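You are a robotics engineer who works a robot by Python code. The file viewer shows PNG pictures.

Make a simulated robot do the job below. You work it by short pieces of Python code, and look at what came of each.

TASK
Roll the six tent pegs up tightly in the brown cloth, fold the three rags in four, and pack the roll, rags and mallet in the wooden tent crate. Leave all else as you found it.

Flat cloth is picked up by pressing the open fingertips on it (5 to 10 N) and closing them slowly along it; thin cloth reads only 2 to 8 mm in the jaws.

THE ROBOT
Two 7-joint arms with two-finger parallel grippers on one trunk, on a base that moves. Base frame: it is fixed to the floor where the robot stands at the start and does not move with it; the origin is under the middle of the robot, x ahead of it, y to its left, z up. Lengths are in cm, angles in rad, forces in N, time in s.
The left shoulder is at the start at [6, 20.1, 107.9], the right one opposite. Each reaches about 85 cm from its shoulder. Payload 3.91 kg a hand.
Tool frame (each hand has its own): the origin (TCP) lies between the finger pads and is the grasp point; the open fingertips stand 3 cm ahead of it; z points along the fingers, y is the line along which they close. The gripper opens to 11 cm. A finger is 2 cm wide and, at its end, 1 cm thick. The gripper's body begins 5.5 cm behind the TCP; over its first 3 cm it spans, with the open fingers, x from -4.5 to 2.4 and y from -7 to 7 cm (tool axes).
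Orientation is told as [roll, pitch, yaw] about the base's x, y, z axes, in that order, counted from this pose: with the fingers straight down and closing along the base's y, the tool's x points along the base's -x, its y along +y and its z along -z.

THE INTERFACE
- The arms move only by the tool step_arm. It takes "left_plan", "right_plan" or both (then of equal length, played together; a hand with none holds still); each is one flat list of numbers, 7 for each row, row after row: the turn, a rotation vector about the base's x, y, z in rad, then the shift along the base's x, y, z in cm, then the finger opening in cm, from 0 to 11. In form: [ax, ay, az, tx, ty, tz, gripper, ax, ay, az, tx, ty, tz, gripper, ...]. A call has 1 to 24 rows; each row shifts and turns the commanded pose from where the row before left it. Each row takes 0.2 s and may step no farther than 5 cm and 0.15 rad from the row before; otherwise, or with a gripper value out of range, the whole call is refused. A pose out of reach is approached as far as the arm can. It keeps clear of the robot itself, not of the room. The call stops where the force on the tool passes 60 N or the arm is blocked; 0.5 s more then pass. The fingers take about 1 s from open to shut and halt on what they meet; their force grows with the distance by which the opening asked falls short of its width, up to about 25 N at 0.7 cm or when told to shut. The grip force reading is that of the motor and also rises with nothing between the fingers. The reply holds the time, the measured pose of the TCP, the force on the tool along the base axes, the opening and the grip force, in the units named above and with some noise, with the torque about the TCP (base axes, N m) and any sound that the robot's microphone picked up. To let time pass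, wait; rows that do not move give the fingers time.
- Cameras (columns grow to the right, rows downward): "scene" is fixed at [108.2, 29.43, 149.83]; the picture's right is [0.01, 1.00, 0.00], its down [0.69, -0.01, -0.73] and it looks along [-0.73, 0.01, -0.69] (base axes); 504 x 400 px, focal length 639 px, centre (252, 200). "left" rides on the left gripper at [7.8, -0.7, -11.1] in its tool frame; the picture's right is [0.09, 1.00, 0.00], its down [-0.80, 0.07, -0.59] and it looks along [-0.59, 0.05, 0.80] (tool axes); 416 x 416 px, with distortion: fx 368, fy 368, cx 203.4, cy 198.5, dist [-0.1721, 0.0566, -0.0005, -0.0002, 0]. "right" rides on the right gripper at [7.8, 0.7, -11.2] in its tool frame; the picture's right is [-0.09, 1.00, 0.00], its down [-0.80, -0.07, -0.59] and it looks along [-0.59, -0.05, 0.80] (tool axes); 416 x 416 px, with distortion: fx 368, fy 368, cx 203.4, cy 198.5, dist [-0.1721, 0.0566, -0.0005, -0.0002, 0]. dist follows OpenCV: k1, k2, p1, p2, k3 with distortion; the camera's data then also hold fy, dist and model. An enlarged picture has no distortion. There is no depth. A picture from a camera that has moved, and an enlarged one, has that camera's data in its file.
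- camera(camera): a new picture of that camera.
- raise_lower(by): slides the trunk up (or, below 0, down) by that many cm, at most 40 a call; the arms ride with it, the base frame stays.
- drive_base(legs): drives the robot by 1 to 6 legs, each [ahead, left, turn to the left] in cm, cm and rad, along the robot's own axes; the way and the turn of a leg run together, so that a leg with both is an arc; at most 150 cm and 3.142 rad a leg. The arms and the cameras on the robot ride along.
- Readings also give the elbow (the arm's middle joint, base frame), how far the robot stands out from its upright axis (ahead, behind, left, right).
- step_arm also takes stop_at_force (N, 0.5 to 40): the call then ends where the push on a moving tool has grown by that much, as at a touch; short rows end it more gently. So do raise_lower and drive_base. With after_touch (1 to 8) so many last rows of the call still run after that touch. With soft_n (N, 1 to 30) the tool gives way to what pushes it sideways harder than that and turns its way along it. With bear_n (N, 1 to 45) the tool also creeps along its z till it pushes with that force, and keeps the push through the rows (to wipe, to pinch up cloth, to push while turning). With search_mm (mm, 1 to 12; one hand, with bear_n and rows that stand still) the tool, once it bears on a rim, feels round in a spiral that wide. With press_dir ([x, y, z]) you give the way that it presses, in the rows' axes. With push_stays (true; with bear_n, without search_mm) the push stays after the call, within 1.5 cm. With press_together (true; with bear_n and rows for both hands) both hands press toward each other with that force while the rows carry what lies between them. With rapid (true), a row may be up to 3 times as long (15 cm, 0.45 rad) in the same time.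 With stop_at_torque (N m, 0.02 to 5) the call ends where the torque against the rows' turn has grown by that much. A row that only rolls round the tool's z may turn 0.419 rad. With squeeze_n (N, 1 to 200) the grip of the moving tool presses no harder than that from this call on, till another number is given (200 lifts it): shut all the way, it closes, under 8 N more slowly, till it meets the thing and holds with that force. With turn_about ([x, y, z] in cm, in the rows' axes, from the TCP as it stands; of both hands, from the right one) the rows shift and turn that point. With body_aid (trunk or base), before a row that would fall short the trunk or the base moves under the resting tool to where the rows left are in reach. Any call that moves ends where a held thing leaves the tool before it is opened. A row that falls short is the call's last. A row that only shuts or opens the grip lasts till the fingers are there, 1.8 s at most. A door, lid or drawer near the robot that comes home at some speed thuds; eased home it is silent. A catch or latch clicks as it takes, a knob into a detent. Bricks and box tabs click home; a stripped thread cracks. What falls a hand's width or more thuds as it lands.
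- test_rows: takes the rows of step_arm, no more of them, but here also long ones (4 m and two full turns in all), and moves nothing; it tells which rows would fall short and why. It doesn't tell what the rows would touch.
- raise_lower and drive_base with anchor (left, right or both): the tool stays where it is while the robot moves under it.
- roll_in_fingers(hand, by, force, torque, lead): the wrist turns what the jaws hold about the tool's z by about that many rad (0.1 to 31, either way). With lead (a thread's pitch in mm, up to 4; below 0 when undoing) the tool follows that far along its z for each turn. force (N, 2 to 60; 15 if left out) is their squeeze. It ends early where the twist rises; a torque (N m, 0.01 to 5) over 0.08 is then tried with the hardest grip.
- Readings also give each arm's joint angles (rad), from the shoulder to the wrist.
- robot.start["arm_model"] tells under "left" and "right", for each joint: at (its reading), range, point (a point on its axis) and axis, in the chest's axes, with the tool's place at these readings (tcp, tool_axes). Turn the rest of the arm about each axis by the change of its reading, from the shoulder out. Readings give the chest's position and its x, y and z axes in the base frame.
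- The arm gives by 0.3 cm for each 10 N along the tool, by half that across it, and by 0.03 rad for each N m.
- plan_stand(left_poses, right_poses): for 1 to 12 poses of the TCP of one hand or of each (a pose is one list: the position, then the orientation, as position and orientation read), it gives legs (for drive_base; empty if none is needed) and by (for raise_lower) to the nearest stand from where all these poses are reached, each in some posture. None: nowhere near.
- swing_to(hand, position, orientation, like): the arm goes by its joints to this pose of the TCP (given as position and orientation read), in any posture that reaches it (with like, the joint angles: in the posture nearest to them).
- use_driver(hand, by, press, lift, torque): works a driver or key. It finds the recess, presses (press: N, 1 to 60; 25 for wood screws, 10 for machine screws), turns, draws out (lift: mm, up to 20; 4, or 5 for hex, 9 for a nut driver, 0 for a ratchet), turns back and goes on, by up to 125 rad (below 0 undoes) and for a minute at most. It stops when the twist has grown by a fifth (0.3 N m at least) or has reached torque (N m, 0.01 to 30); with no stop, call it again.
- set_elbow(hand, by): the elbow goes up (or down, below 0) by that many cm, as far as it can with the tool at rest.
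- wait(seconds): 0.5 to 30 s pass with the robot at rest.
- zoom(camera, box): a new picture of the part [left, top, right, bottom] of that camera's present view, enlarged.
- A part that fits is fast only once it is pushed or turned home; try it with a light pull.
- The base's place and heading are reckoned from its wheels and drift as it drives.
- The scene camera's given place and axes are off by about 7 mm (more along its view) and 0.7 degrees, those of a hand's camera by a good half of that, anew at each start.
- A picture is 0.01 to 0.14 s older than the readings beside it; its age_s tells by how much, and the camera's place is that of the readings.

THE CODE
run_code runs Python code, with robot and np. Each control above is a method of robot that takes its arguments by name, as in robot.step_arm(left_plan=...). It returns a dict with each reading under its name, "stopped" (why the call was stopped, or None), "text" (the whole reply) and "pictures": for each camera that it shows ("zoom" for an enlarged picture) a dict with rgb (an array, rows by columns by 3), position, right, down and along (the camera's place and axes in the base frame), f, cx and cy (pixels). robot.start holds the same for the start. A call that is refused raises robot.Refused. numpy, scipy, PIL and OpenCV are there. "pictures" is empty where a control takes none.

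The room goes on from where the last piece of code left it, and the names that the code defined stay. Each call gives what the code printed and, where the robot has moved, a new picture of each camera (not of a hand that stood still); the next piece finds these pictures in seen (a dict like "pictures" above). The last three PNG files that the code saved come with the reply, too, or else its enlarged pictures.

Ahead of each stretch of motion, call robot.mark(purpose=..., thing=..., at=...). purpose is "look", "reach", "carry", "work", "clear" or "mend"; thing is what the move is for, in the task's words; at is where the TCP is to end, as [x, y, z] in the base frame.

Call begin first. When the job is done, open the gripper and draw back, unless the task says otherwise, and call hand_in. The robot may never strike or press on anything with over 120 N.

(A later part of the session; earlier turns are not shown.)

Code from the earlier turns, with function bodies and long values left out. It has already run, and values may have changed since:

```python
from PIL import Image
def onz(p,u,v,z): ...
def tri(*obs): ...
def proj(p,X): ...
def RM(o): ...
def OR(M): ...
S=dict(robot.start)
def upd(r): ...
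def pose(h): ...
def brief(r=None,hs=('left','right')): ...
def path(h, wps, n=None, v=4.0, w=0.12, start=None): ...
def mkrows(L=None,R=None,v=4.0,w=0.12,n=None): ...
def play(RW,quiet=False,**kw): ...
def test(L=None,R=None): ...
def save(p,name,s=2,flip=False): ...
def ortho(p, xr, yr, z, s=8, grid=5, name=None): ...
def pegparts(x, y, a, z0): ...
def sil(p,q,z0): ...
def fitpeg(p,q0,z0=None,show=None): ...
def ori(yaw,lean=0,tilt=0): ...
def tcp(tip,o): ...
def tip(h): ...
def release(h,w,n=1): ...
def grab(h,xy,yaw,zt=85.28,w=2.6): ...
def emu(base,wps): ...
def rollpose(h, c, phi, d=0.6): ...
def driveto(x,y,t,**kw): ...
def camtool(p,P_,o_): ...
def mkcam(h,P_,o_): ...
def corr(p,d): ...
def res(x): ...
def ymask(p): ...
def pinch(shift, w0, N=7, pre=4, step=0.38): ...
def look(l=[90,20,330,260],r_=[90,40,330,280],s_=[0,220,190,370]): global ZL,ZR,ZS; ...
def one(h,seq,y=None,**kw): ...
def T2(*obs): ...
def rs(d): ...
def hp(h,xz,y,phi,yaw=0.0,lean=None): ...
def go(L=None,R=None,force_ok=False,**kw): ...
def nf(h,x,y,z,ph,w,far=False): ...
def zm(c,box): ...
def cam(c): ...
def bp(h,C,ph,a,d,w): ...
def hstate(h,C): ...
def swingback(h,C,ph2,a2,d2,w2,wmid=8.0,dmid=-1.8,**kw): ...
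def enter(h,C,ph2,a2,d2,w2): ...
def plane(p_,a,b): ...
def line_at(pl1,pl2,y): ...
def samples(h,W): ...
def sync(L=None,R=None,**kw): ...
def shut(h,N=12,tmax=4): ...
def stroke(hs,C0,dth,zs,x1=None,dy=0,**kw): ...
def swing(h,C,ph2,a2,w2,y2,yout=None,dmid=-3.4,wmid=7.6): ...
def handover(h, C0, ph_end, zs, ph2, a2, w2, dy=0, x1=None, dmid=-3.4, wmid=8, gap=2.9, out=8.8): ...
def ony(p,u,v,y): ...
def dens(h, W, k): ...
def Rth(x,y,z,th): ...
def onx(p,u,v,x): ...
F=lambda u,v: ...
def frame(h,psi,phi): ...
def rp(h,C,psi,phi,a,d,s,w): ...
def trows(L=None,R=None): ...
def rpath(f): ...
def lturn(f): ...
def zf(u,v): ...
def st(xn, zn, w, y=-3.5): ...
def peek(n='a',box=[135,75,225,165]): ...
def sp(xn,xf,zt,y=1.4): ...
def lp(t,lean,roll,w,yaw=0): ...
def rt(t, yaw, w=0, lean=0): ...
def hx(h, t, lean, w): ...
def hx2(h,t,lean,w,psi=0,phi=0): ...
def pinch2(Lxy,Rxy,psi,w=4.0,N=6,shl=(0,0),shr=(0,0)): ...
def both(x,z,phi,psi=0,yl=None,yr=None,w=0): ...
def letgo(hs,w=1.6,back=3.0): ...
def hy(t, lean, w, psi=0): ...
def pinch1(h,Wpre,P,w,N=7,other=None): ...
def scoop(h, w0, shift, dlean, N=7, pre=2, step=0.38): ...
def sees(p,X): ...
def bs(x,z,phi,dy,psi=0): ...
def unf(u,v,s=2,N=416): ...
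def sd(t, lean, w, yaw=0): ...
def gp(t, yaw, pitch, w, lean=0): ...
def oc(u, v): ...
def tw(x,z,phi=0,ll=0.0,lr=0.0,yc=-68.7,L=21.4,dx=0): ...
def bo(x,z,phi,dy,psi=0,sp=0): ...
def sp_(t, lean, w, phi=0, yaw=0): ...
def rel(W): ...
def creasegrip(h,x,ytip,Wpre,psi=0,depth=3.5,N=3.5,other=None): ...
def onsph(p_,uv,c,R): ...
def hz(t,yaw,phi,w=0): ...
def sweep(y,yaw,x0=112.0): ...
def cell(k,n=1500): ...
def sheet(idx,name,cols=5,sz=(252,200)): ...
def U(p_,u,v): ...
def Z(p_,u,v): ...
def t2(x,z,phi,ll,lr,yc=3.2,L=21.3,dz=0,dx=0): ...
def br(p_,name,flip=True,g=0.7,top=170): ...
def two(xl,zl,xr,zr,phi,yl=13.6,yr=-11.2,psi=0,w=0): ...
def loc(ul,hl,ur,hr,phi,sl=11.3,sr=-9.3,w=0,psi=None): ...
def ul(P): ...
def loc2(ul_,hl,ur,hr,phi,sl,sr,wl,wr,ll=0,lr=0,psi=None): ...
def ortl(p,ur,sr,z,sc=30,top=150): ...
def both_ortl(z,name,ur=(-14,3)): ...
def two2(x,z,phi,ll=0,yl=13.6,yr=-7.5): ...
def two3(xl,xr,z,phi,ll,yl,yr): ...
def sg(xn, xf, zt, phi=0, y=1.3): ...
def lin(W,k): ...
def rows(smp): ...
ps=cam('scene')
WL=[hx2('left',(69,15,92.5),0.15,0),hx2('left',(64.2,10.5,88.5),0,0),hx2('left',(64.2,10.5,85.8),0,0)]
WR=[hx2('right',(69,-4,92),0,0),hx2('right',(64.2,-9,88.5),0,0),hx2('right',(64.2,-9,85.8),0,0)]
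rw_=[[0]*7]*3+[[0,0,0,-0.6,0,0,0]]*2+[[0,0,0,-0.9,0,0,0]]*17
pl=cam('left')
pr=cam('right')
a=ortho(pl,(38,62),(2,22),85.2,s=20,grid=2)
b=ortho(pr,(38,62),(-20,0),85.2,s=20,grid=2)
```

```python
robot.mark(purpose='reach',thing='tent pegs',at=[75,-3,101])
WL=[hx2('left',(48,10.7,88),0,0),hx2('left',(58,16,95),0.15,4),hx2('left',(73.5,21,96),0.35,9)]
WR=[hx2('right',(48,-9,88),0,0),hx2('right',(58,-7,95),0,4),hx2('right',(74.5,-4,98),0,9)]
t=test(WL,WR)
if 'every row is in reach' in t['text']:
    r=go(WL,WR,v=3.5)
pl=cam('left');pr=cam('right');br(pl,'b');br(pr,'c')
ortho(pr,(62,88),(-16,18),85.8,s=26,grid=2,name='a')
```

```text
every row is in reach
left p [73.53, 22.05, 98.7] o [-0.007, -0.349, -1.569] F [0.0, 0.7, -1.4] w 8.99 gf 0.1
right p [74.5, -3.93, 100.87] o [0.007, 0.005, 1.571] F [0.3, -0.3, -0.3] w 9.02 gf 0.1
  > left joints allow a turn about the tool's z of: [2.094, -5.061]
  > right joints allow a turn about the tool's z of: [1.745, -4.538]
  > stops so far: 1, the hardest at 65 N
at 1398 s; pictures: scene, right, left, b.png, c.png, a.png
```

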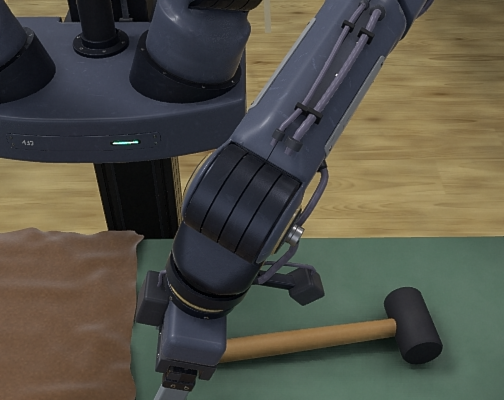

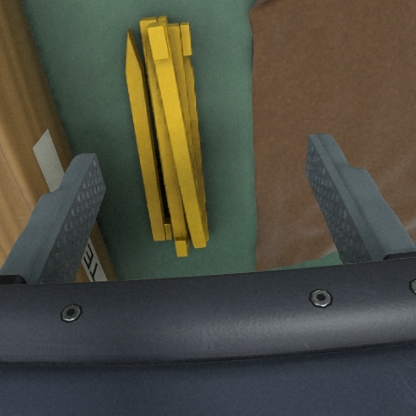

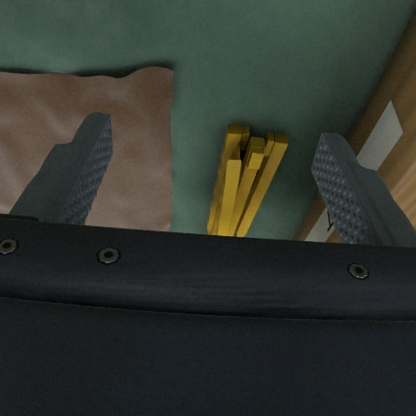

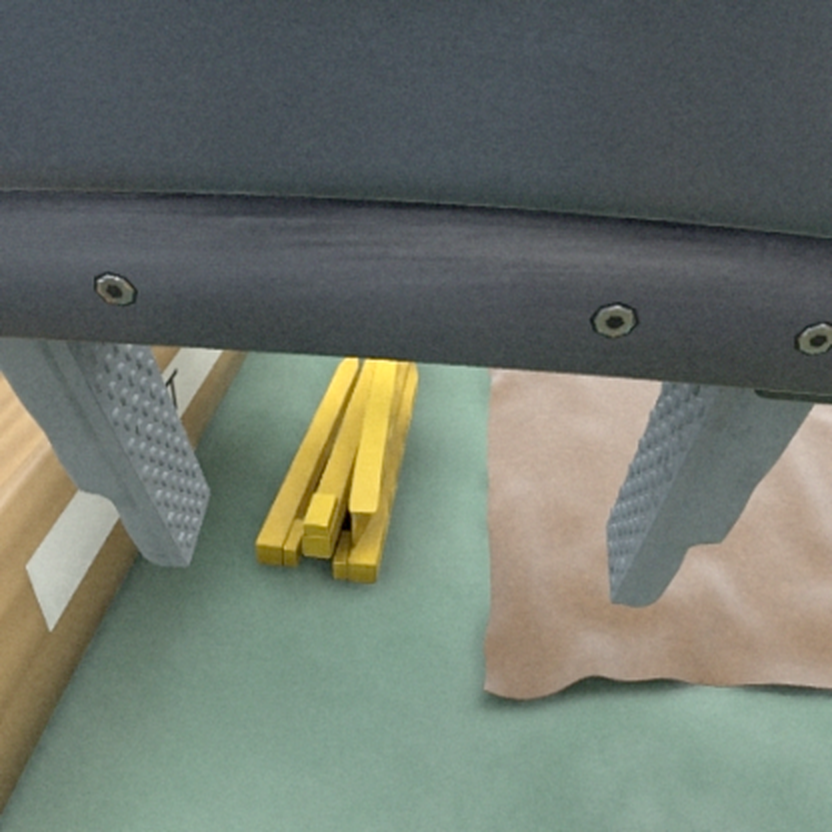

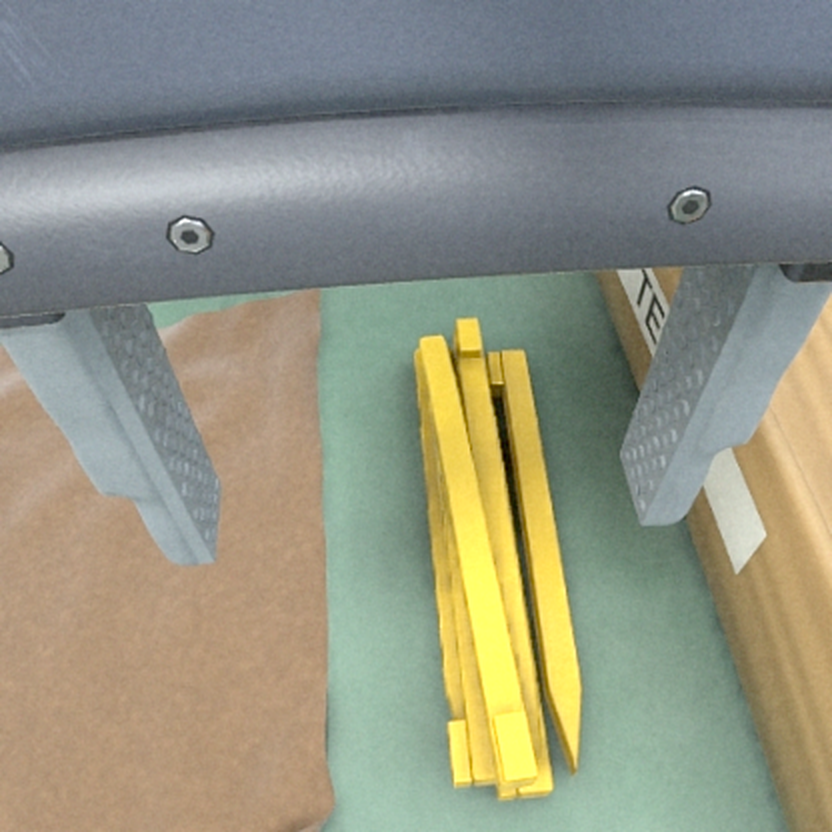

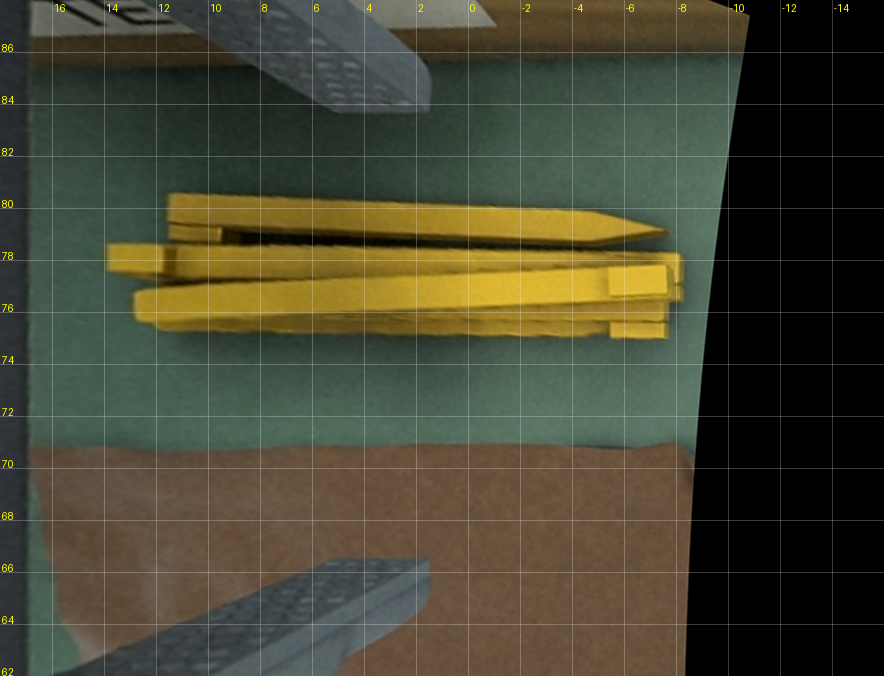

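```python
z1=zm('left',[195,110,305,220]);br(z1,'a',top=110)
z2=zm('right',[105,5,215,115]);br(z2,'b',top=230)
z3=zm('right',[120,160,220,260]);br(z3,'c',top=200)
```

```text
at 1398 s; pictures: a.png, b.png, c.png
```

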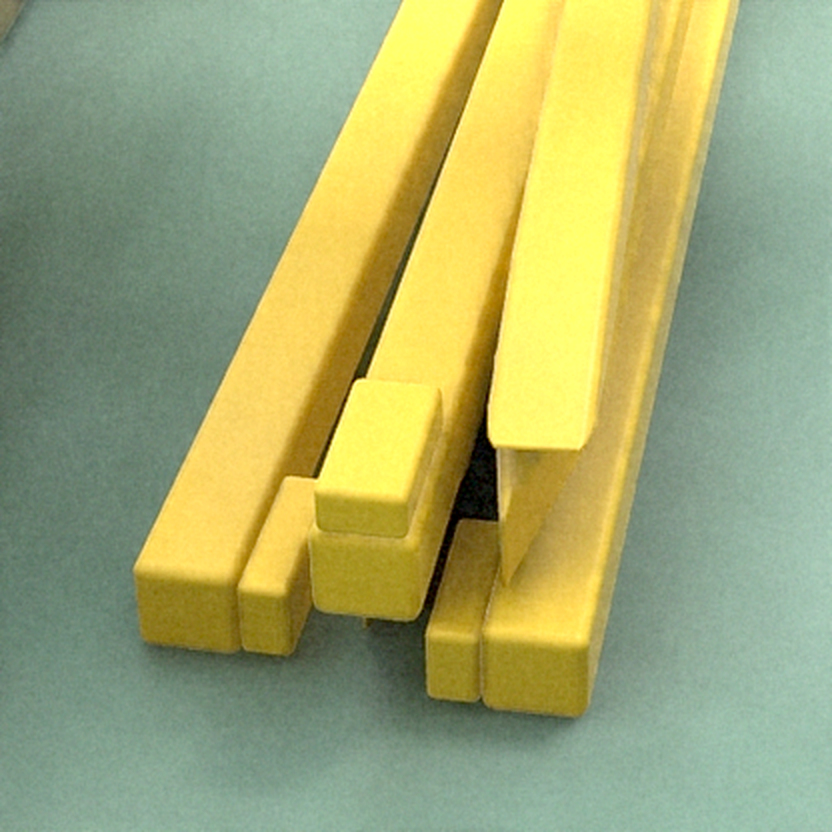

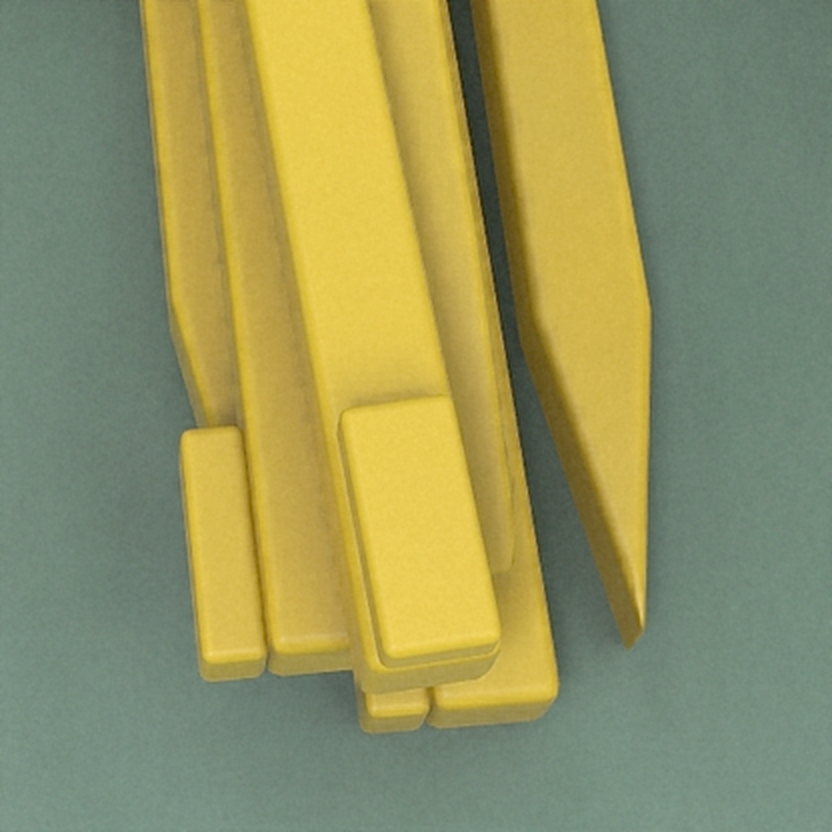

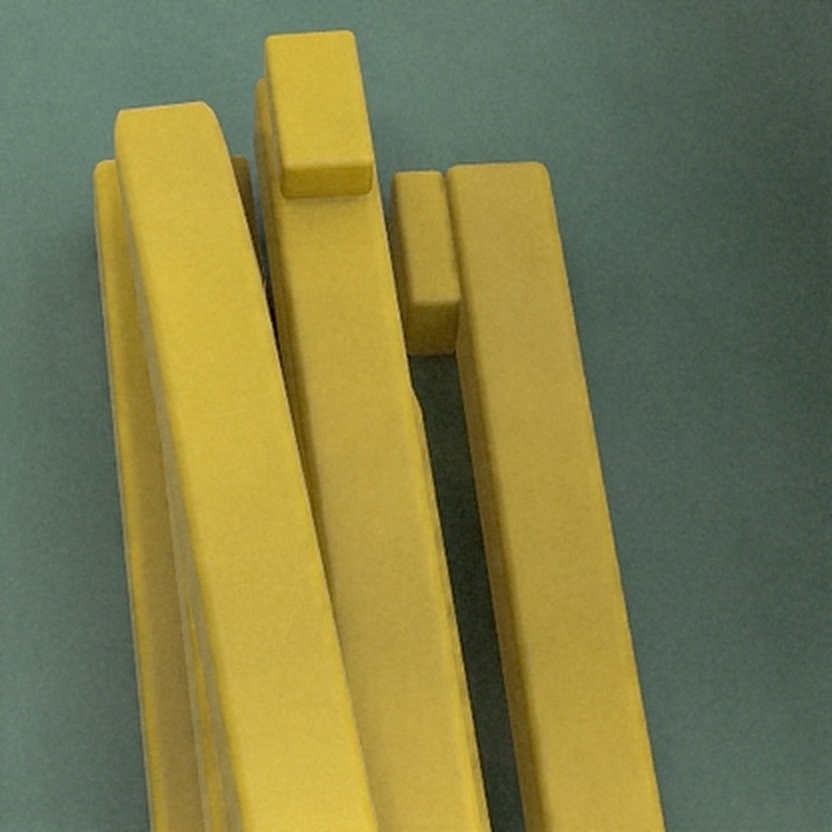

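```python
zr=zm('right',[100,0,240,270])
ims=[]
for z in (85.1,86.15,87.25,88.35):
    ims.append(np.array(ortho(pr,(73,82),(-10,14),z,s=36,grid=1)))
Image.fromarray(np.vstack(ims)).save('a.png')
ims=[]
for z in (85.1,86.15,87.25,88.35):
    im=np.array(ortho(pl,(73,82),(-10,14),z,s=36,grid=1));ims.append((255*np.clip(im/150,0,1)**0.8).astype('u1'))
Image.fromarray(np.vstack(ims)).save('b.png')
ortho(pl,(62,80),(-4,20),85.2,s=36,grid=1,name='c')
print(pr['position'],pl['position'])
```

```text
[ 73.799 -12.07  111.81 ] [ 72.472  33.043 106.826]
at 1398 s; pictures: a.png, b.png, c.png
```

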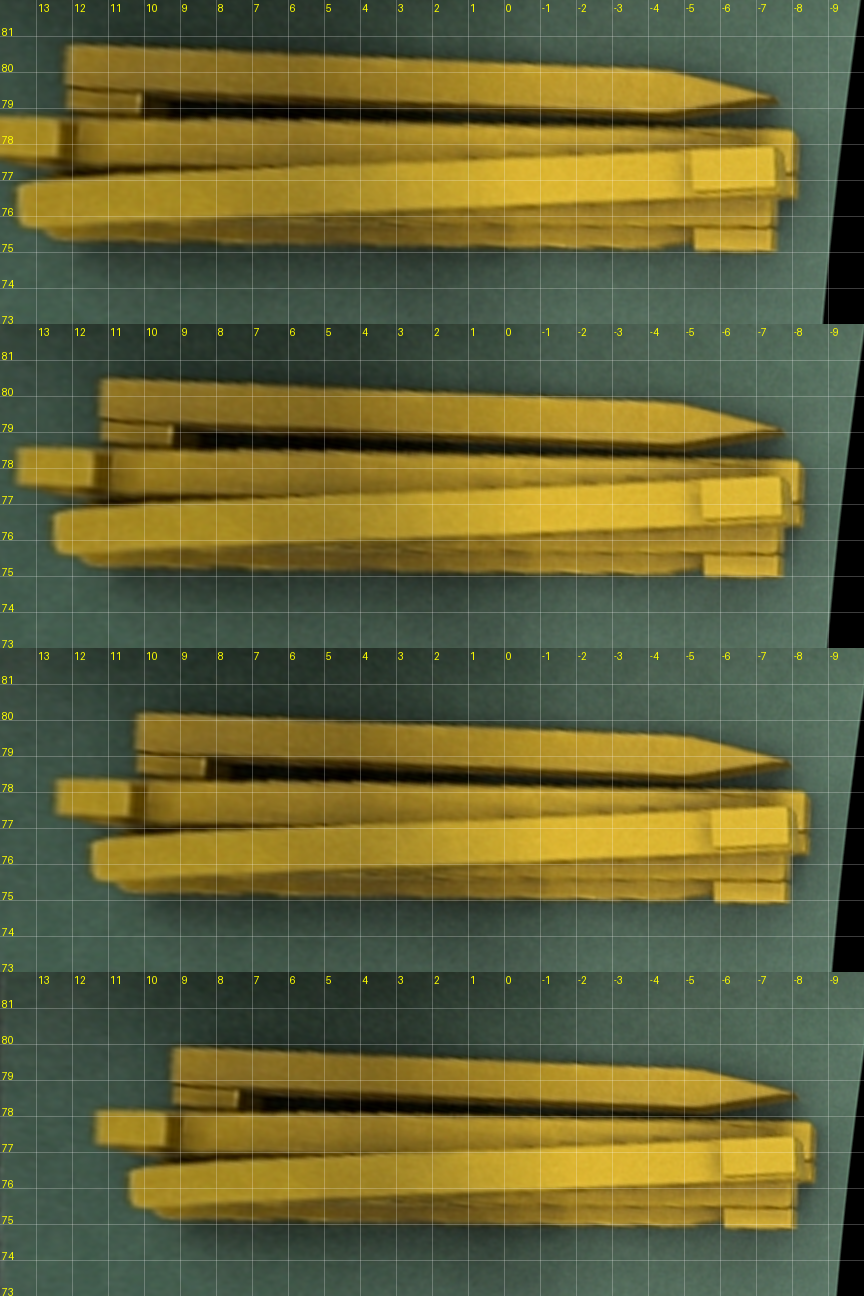

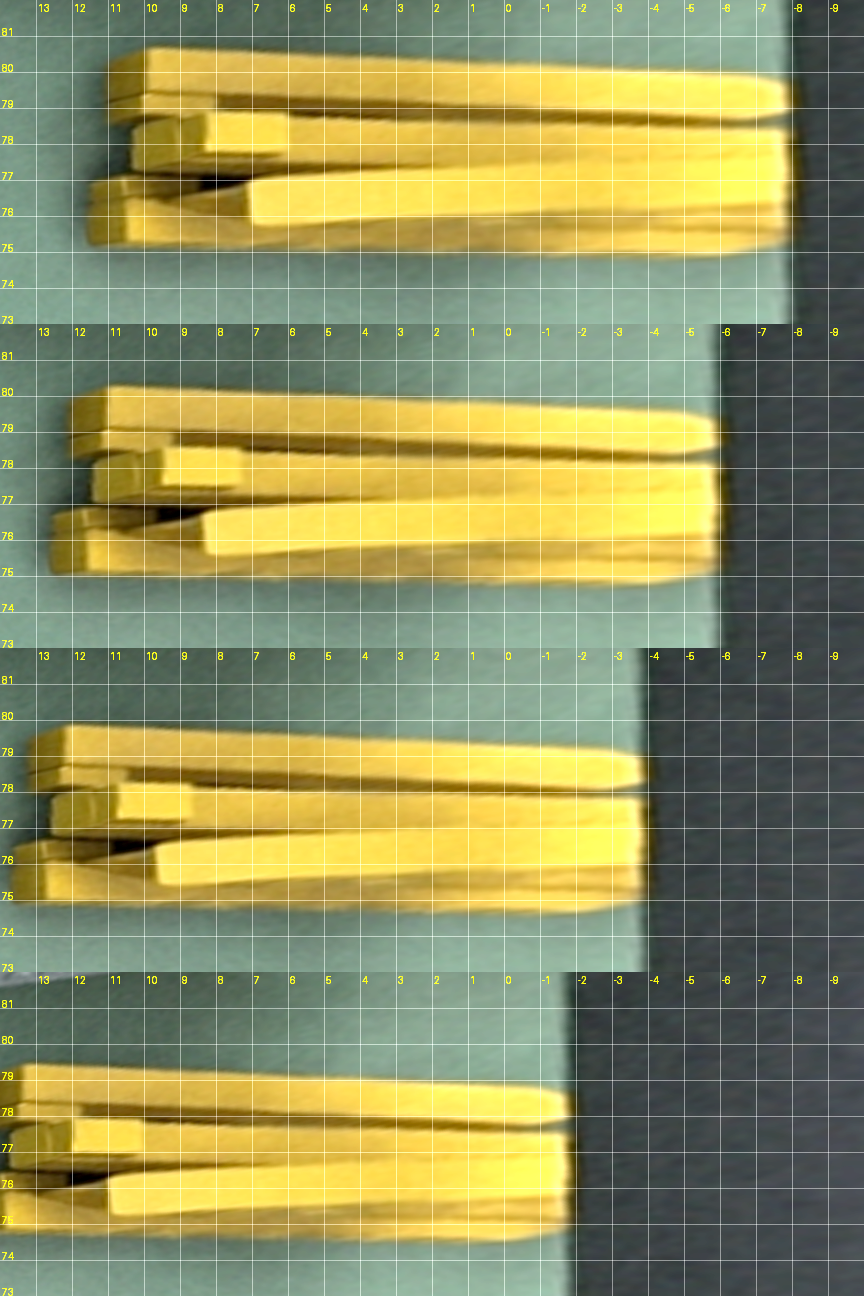

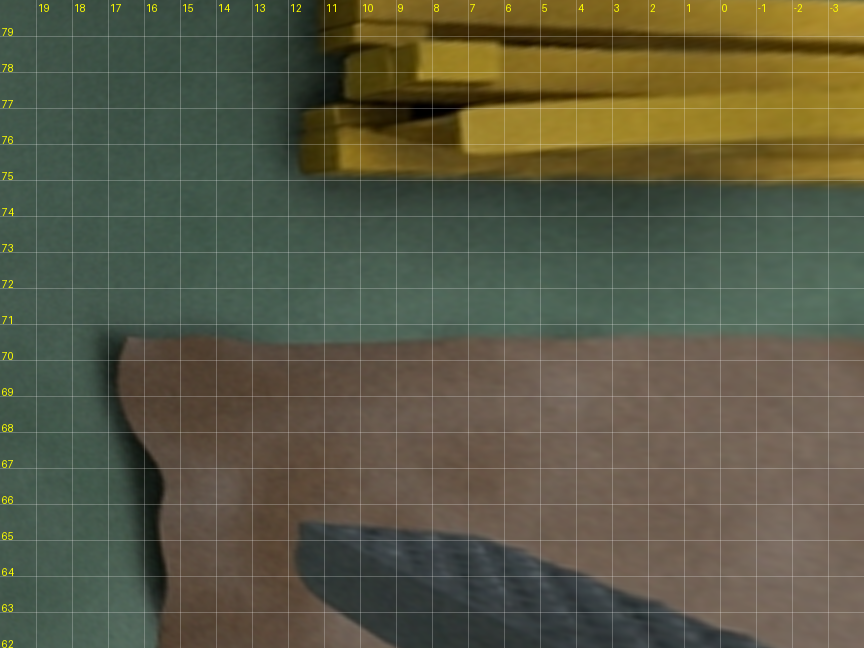

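```python
def ray_(p,u,v):
    n=p['rgb'].shape[0];s=n/832
    uu=(832-u)*s-0.5;vv=(832-v)*s-0.5
    d=p['along']+p['right']*(uu-p['cx'])/p['f']+p['down']*(vv-p['cy'])/p['f']
    return np.array(p['position']),d/np.linalg.norm(d)
def tri2(a,b):
    A=sum(np.eye(3)-np.outer(d,d) for o,d in(a,b));B=sum((np.eye(3)-np.outer(d,d))@o for o,d in(a,b))
    return np.linalg.solve(A,B)
for nm,l_,r_ in[('C top far',(137,572),(547,165)),('F far',(492,445),(210,103)),('F near',(585,445),(118,110)),('E block far',(317,495),(353,32)),('E block near',(408,498),(267,35)),('A near',(590,640),(97,162))]:
    print(nm,tri2(ray_(z1,*l_),ray_(z3,*r_)))
```

```text
C top far [80.347 11.078 86.248]
F far [76.43  10.659 88.119]
F near [75.432 10.602 88.179]
E block far [78.117 11.626 88.058]
E block near [77.158 11.62  88.116]
A near [75.241 11.601 86.313]
at 1398 s; pictures: none, as the robot has not moved
```

```python
robot.mark(purpose='reach',thing='top tent peg',at=[76.45,0.5,91.05])
r=go(R=[hx2('right',(76.45,0.5,91),0,2.6,0.045),hx2('right',(76.45,0.5,88.05),0,2.4,0.045)],v=2.5)
pr=cam('right');br(pr,'c',top=200);ortho(pr,(72,82),(-8,8),88.55,s=50,grid=1,name='a');print(tip('right'))
```

```text
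right p [76.41, 0.53, 90.99] o [-0.005, 0.002, 1.609] F [0.1, 0.0, -0.4] w 2.52 gf 0.0
  > right joints allow a turn about the tool's z of: [1.745, -4.538]
  > stops so far: 1, the hardest at 65 N
[76.425  0.525 87.99 ]
at 1400 s; pictures: scene, right, c.png, a.png
```

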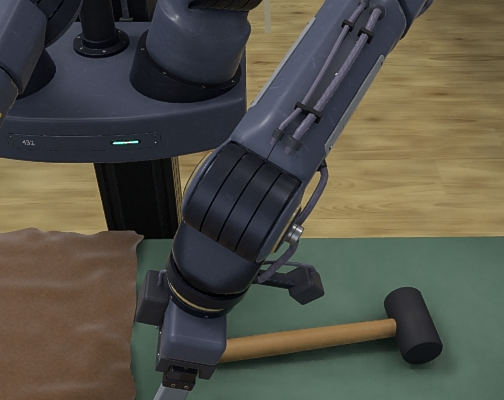

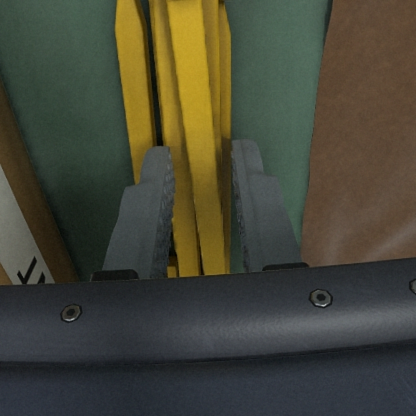

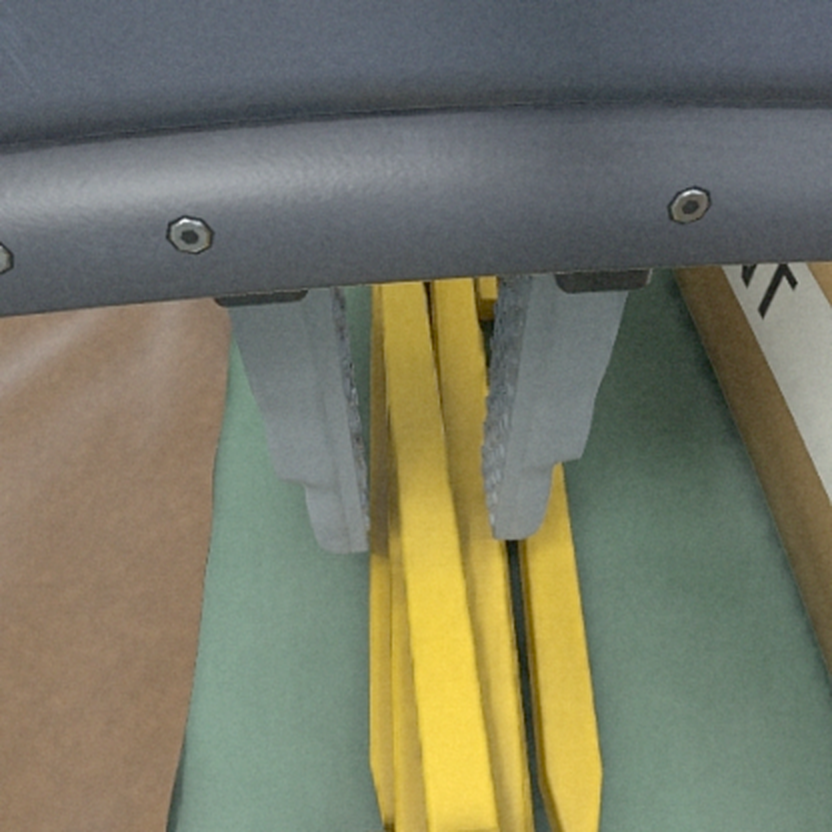

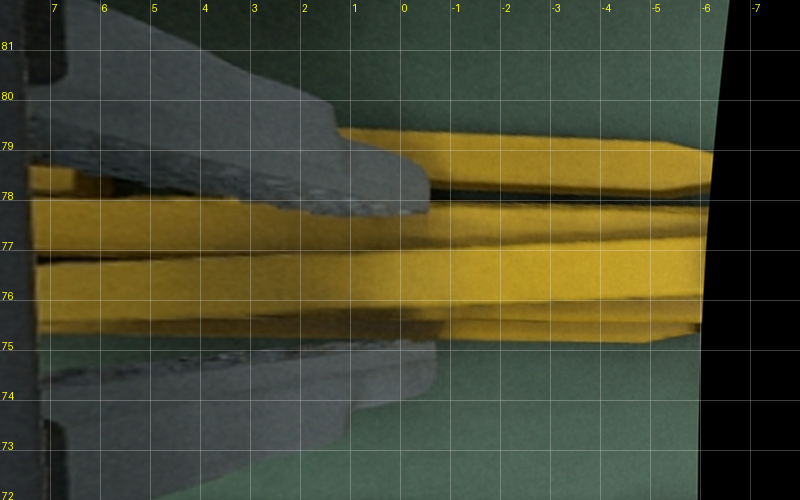

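```python
r=play({'right':[[0,0,0,0,0,0,2.0],[0,0,0,0,0,0,1.6],[0]*7]},squeeze_n=10)
if 1.0<S['right_gripper_width']<1.35:
    robot.mark(purpose='carry',thing='top tent peg',at=[79.45,0.5,90.5])
    r=go(R=[hx2('right',(76.5,0.5,89.2),0,0,0.04),hx2('right',(78.2,0.5,89.3),0,0,-0.005),hx2('right',(79.45,0.5,88.8),0,0,-0.04),hx2('right',(79.45,0.5,87.9),0,0,-0.04)],v=1.0)
pr=cam('right');br(pr,'c',top=200);pl=cam('left');z1=zm('left',[195,110,335,250]);br(z1,'b',top=110);ortho(pr,(73,83),(-8,8),86.22,s=50,grid=1,name='a');print(tip('right'))
```

```text
right p [76.46, 0.48, 91.08] o [-0.002, -0.005, 1.618] F [0.0, 0.2, -0.8] w 1.13 gf 10.1
  > right joints allow a turn about the tool's z of: [1.745, -4.538]
  > stops so far: 1, the hardest at 65 N
right p [79.41, 0.49, 90.82] o [-0.002, 0.003, 1.531] F [0.1, -0.1, -0.3] w 1.13 gf 10.7
  > right joints allow a turn about the tool's z of: [1.571, -4.712]
  > stops so far: 1, the hardest at 65 N
[79.416  0.481 87.82 ]
at 1403 s; pictures: scene, right, c.png, b.png, a.png
```

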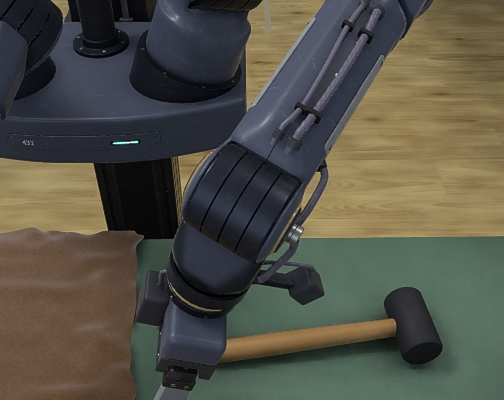

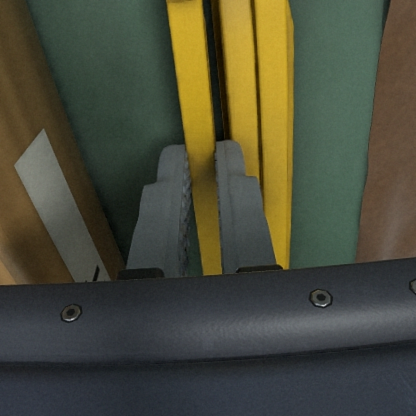

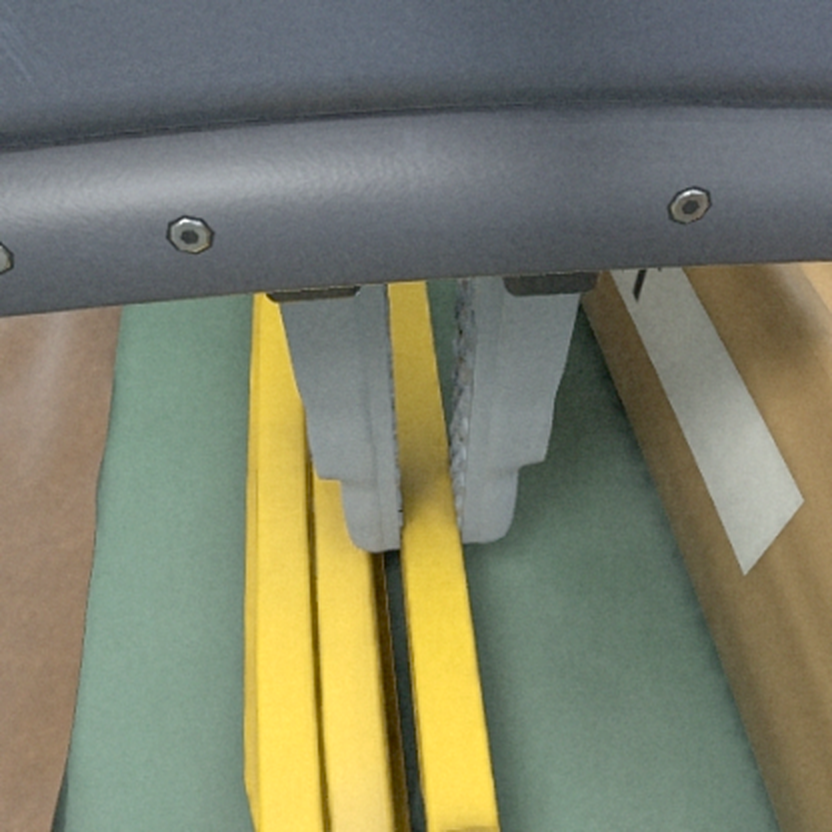

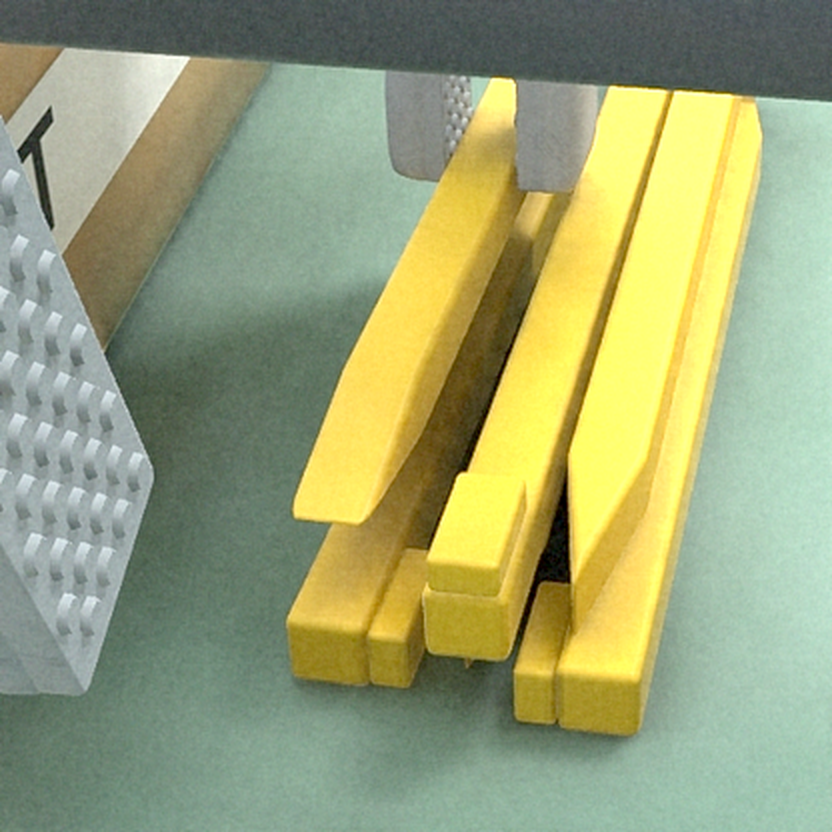

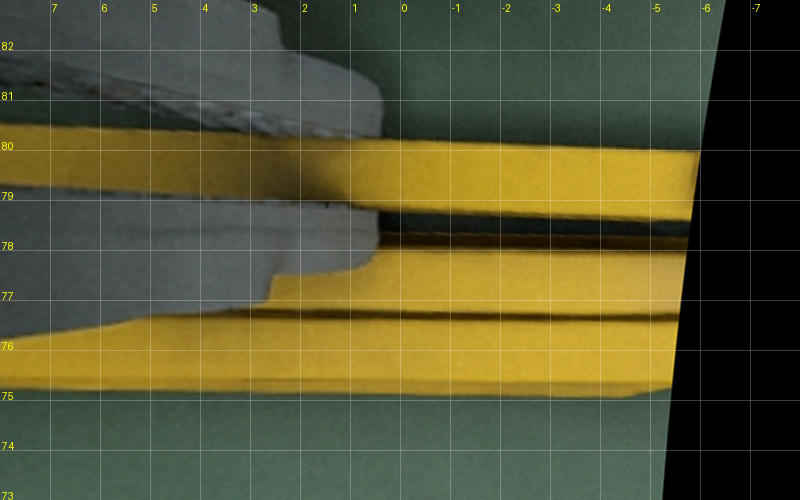

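```python
r=play({'right':[[0,0,0,0,0,-0.1,0]]*4},stop_at_force=1.5,quiet=True)
print(tip('right'),r['stopped'])
r=play({'right':[[0,0,0,0,0,0,1.55]]*3+[[0,0,0,0,0,0.3,1.55]]},quiet=True)
robot.mark(purpose='reach',thing='six tent pegs',at=[77.6,1.4,88.25])
r=go(R=[hx2('right',(79.3,0.6,88.5),0,2.0,-0.04),hx2('right',(77.6,1.4,88.7),0,6.4,-0.01)],v=1.2,n=5,squeeze_n=200)
pr=cam('right');br(pr,'c',top=200);pl=cam('left');z1=zm('left',[195,110,335,250]);br(z1,'b',top=110);ortho(pr,(73,83),(-8,8),87.39,s=50,grid=1,name='a');print(tip('right'))
```

```text
[79.429  0.481 87.51 ] None
right p [77.57, 1.28, 91.64] o [0.0, 0.002, 1.557] F [-0.1, 0.2, -0.4] w 6.38 gf 0.0
  > right joints allow a turn about the tool's z of: [1.571, -4.712]
  > stops so far: 1, the hardest at 65 N
[77.57   1.274 88.64 ]
at 1408 s; pictures: scene, right, c.png, b.png, a.png
```

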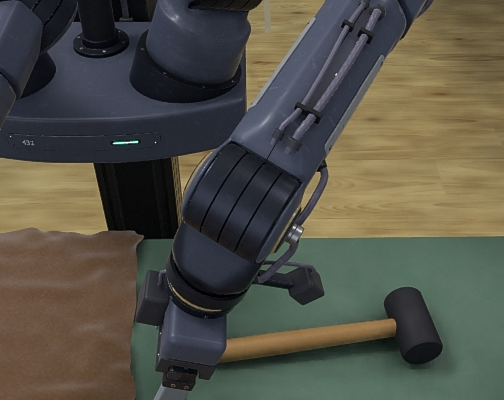

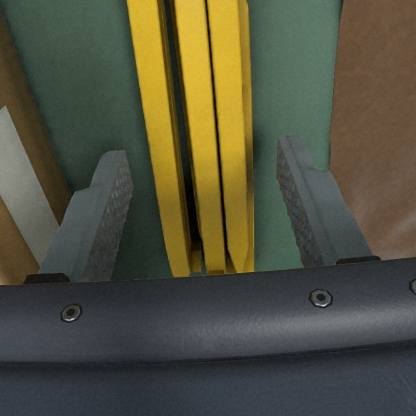

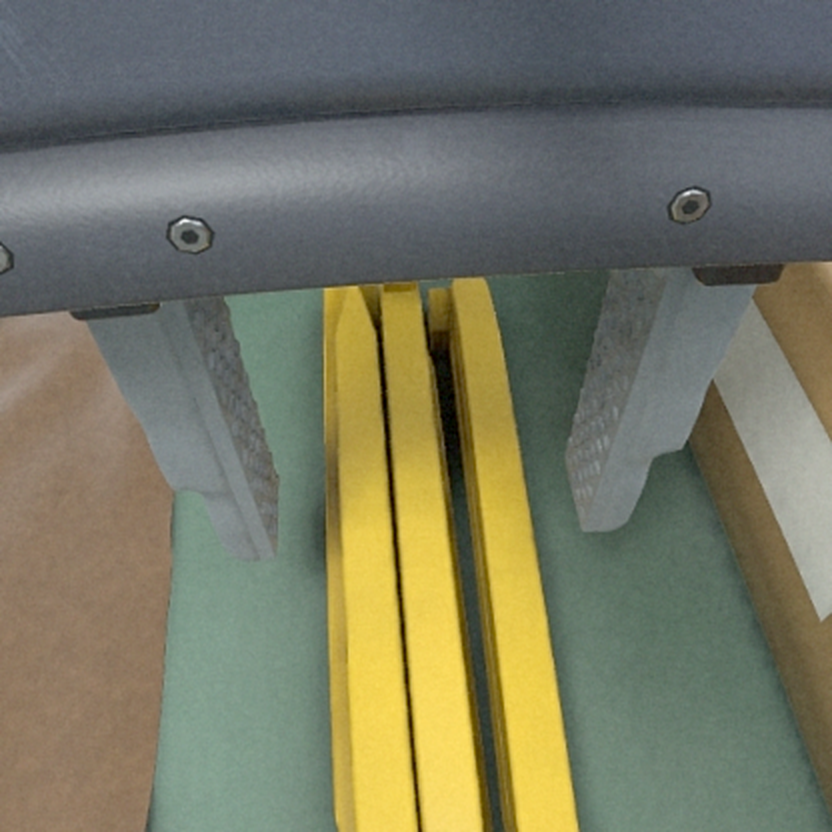

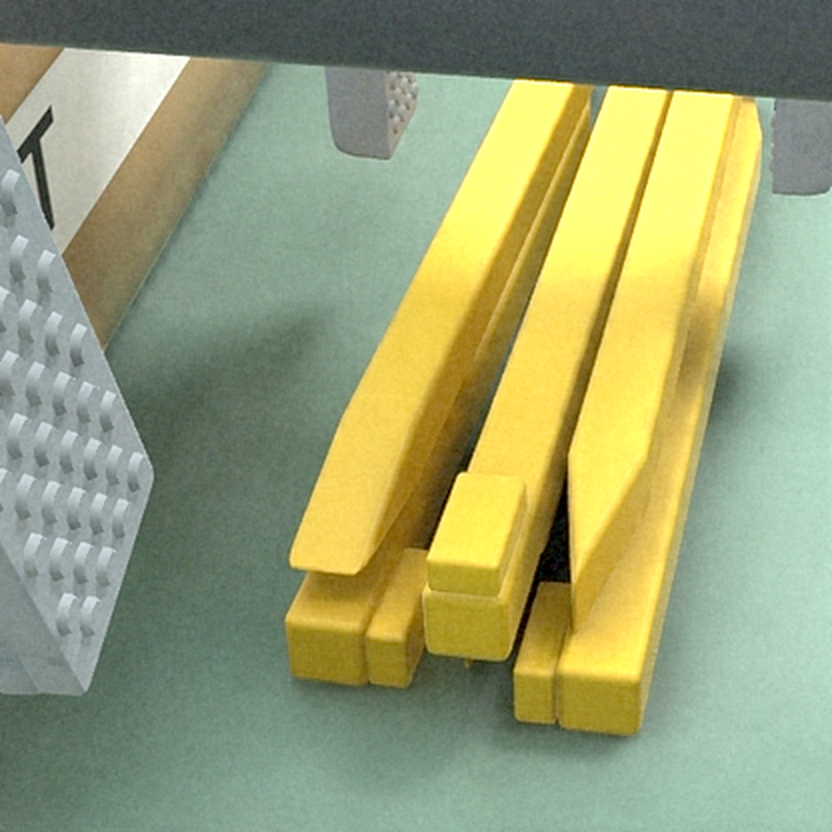

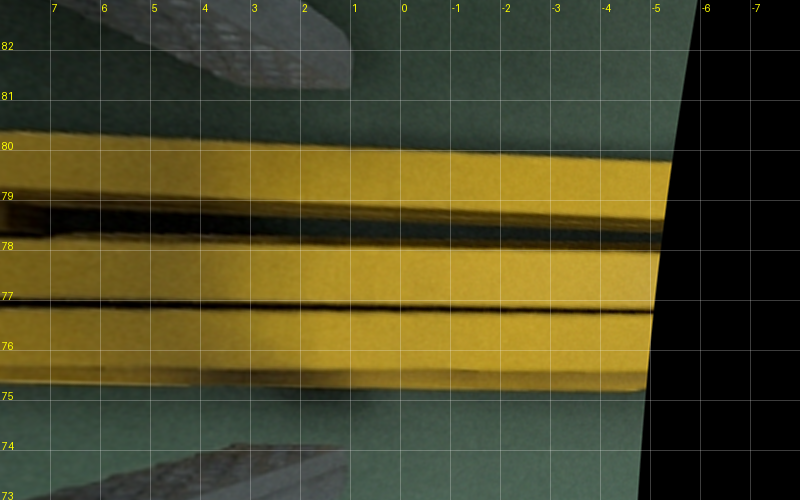

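```python
def sg2(xn,xf,zt,y=1.5,psi=-0.015): return hx2('right',((xn+xf)/2,y,zt),0,xf-xn,psi,0)
r=go(R=[sg2(74.55,80.7,85.9)],v=1.5,quiet=True)
r=play({'right':dens('right',[sg2(74.7,80.45,85.3)],2)+[]},stop_at_force=3,quiet=True)
r=play({'right':dens('right',[sg2(74.95,80.0,85.3),sg2(75.05,79.6,85.3),sg2(75.1,79.3,85.3)],2)+[[0,0,0,-0.1,0,0,0]]},squeeze_n=12)
r=upd(robot.wait(seconds=0.5));brief(r,('right',))
pr=cam('right');br(pr,'c',top=200);pl=cam('left');z1=zm('left',[195,110,335,250]);br(z1,'b',top=110);ortho(pr,(73,83),(-8,8),87.39,s=50,grid=1,name='a');print(tip('right'))
```

```text
right p [77.12, 1.46, 88.32] o [-0.003, -0.004, 1.555] F [0.3, 0.5, -1.2] w 3.89 gf 9.3
  > right joints allow a turn about the tool's z of: [1.571, -4.712]
  > stops so far: 1, the hardest at 65 N
right p [77.12, 1.46, 88.32] o [-0.002, -0.004, 1.555] F [0.2, 0.3, -1.1] w 3.86 gf 12.4
  > stops so far: 1, the hardest at 65 N
[77.126  1.472 85.32 ]
at 1415 s; pictures: scene, right, c.png, b.png, a.png
```

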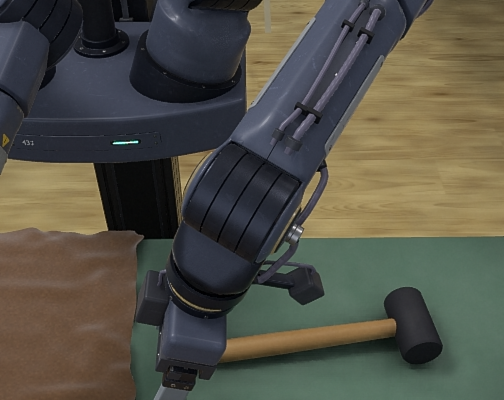

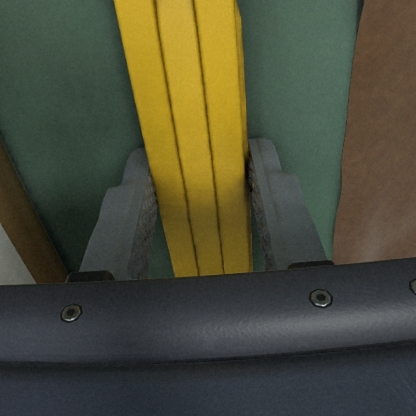

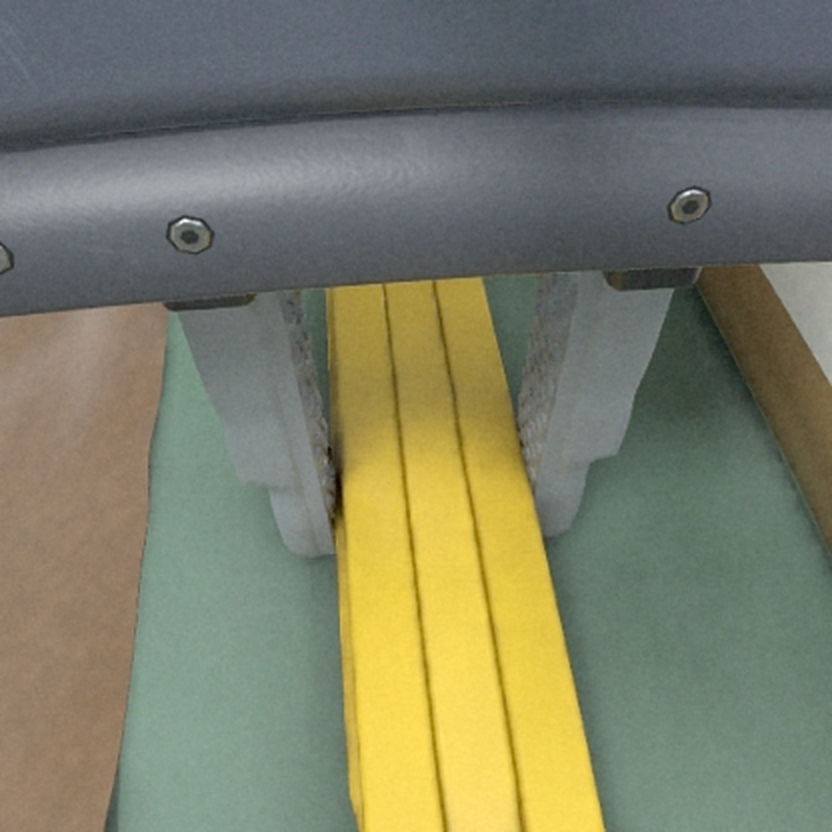

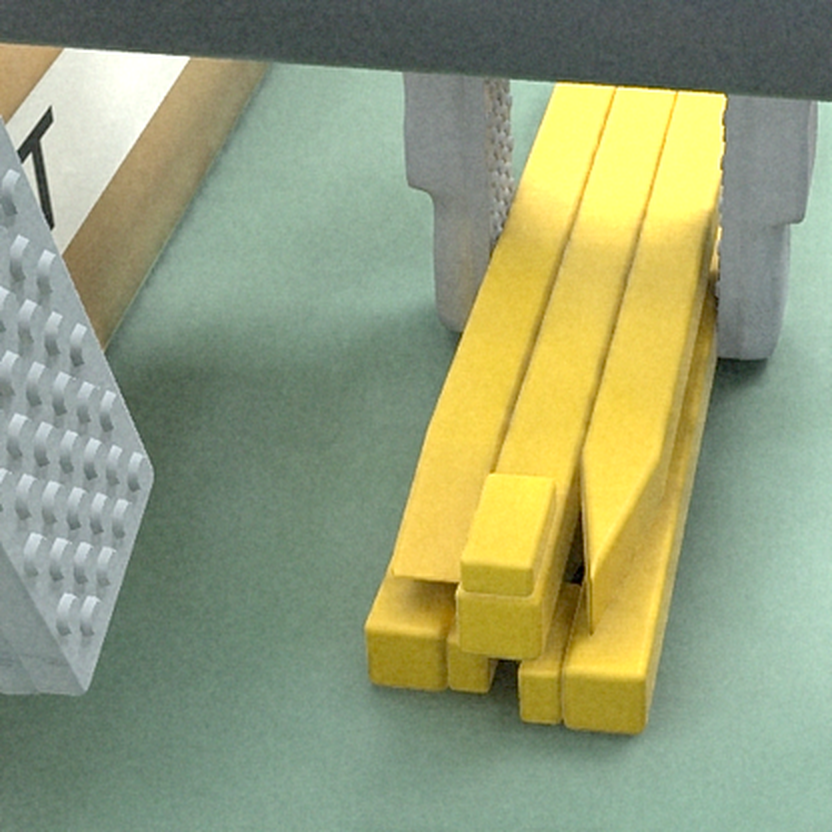

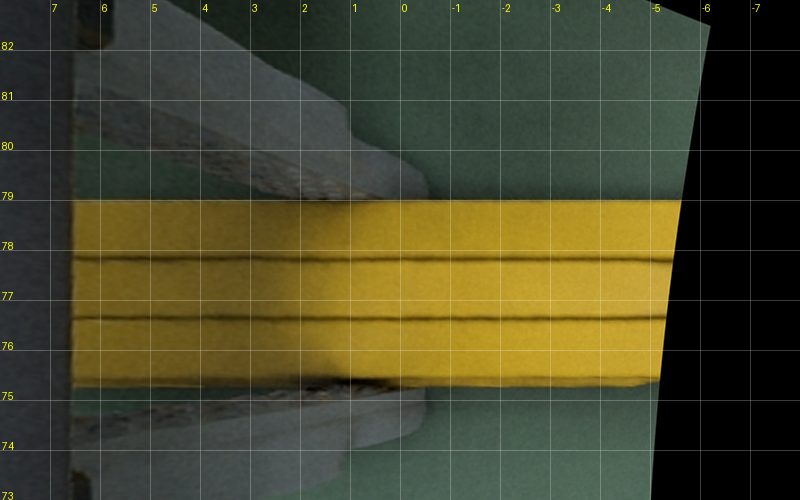

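```python
robot.mark(purpose='carry',thing='six tent pegs',at=[67.55,1.9,88.45])
r=play({'right':[[0,0,0,0,0,0.15,0]]*2+[[0,0,0,0,0,0.3,0]]*3+[[0]*7]*2},squeeze_n=14)
pl=cam('left');z1=zm('left',[195,110,335,250]);br(z1,'b',top=110);print(tip('right'))
```

```text
right p [77.11, 1.48, 89.49] o [0.0, -0.002, 1.555] F [0.2, 0.1, -2.2] w 3.83 gf 14.3
  > right joints allow a turn about the tool's z of: [1.571, -4.712]
  > stops so far: 1, the hardest at 65 N
[77.11   1.486 86.49 ]
at 1417 s; pictures: scene, right, b.png
```

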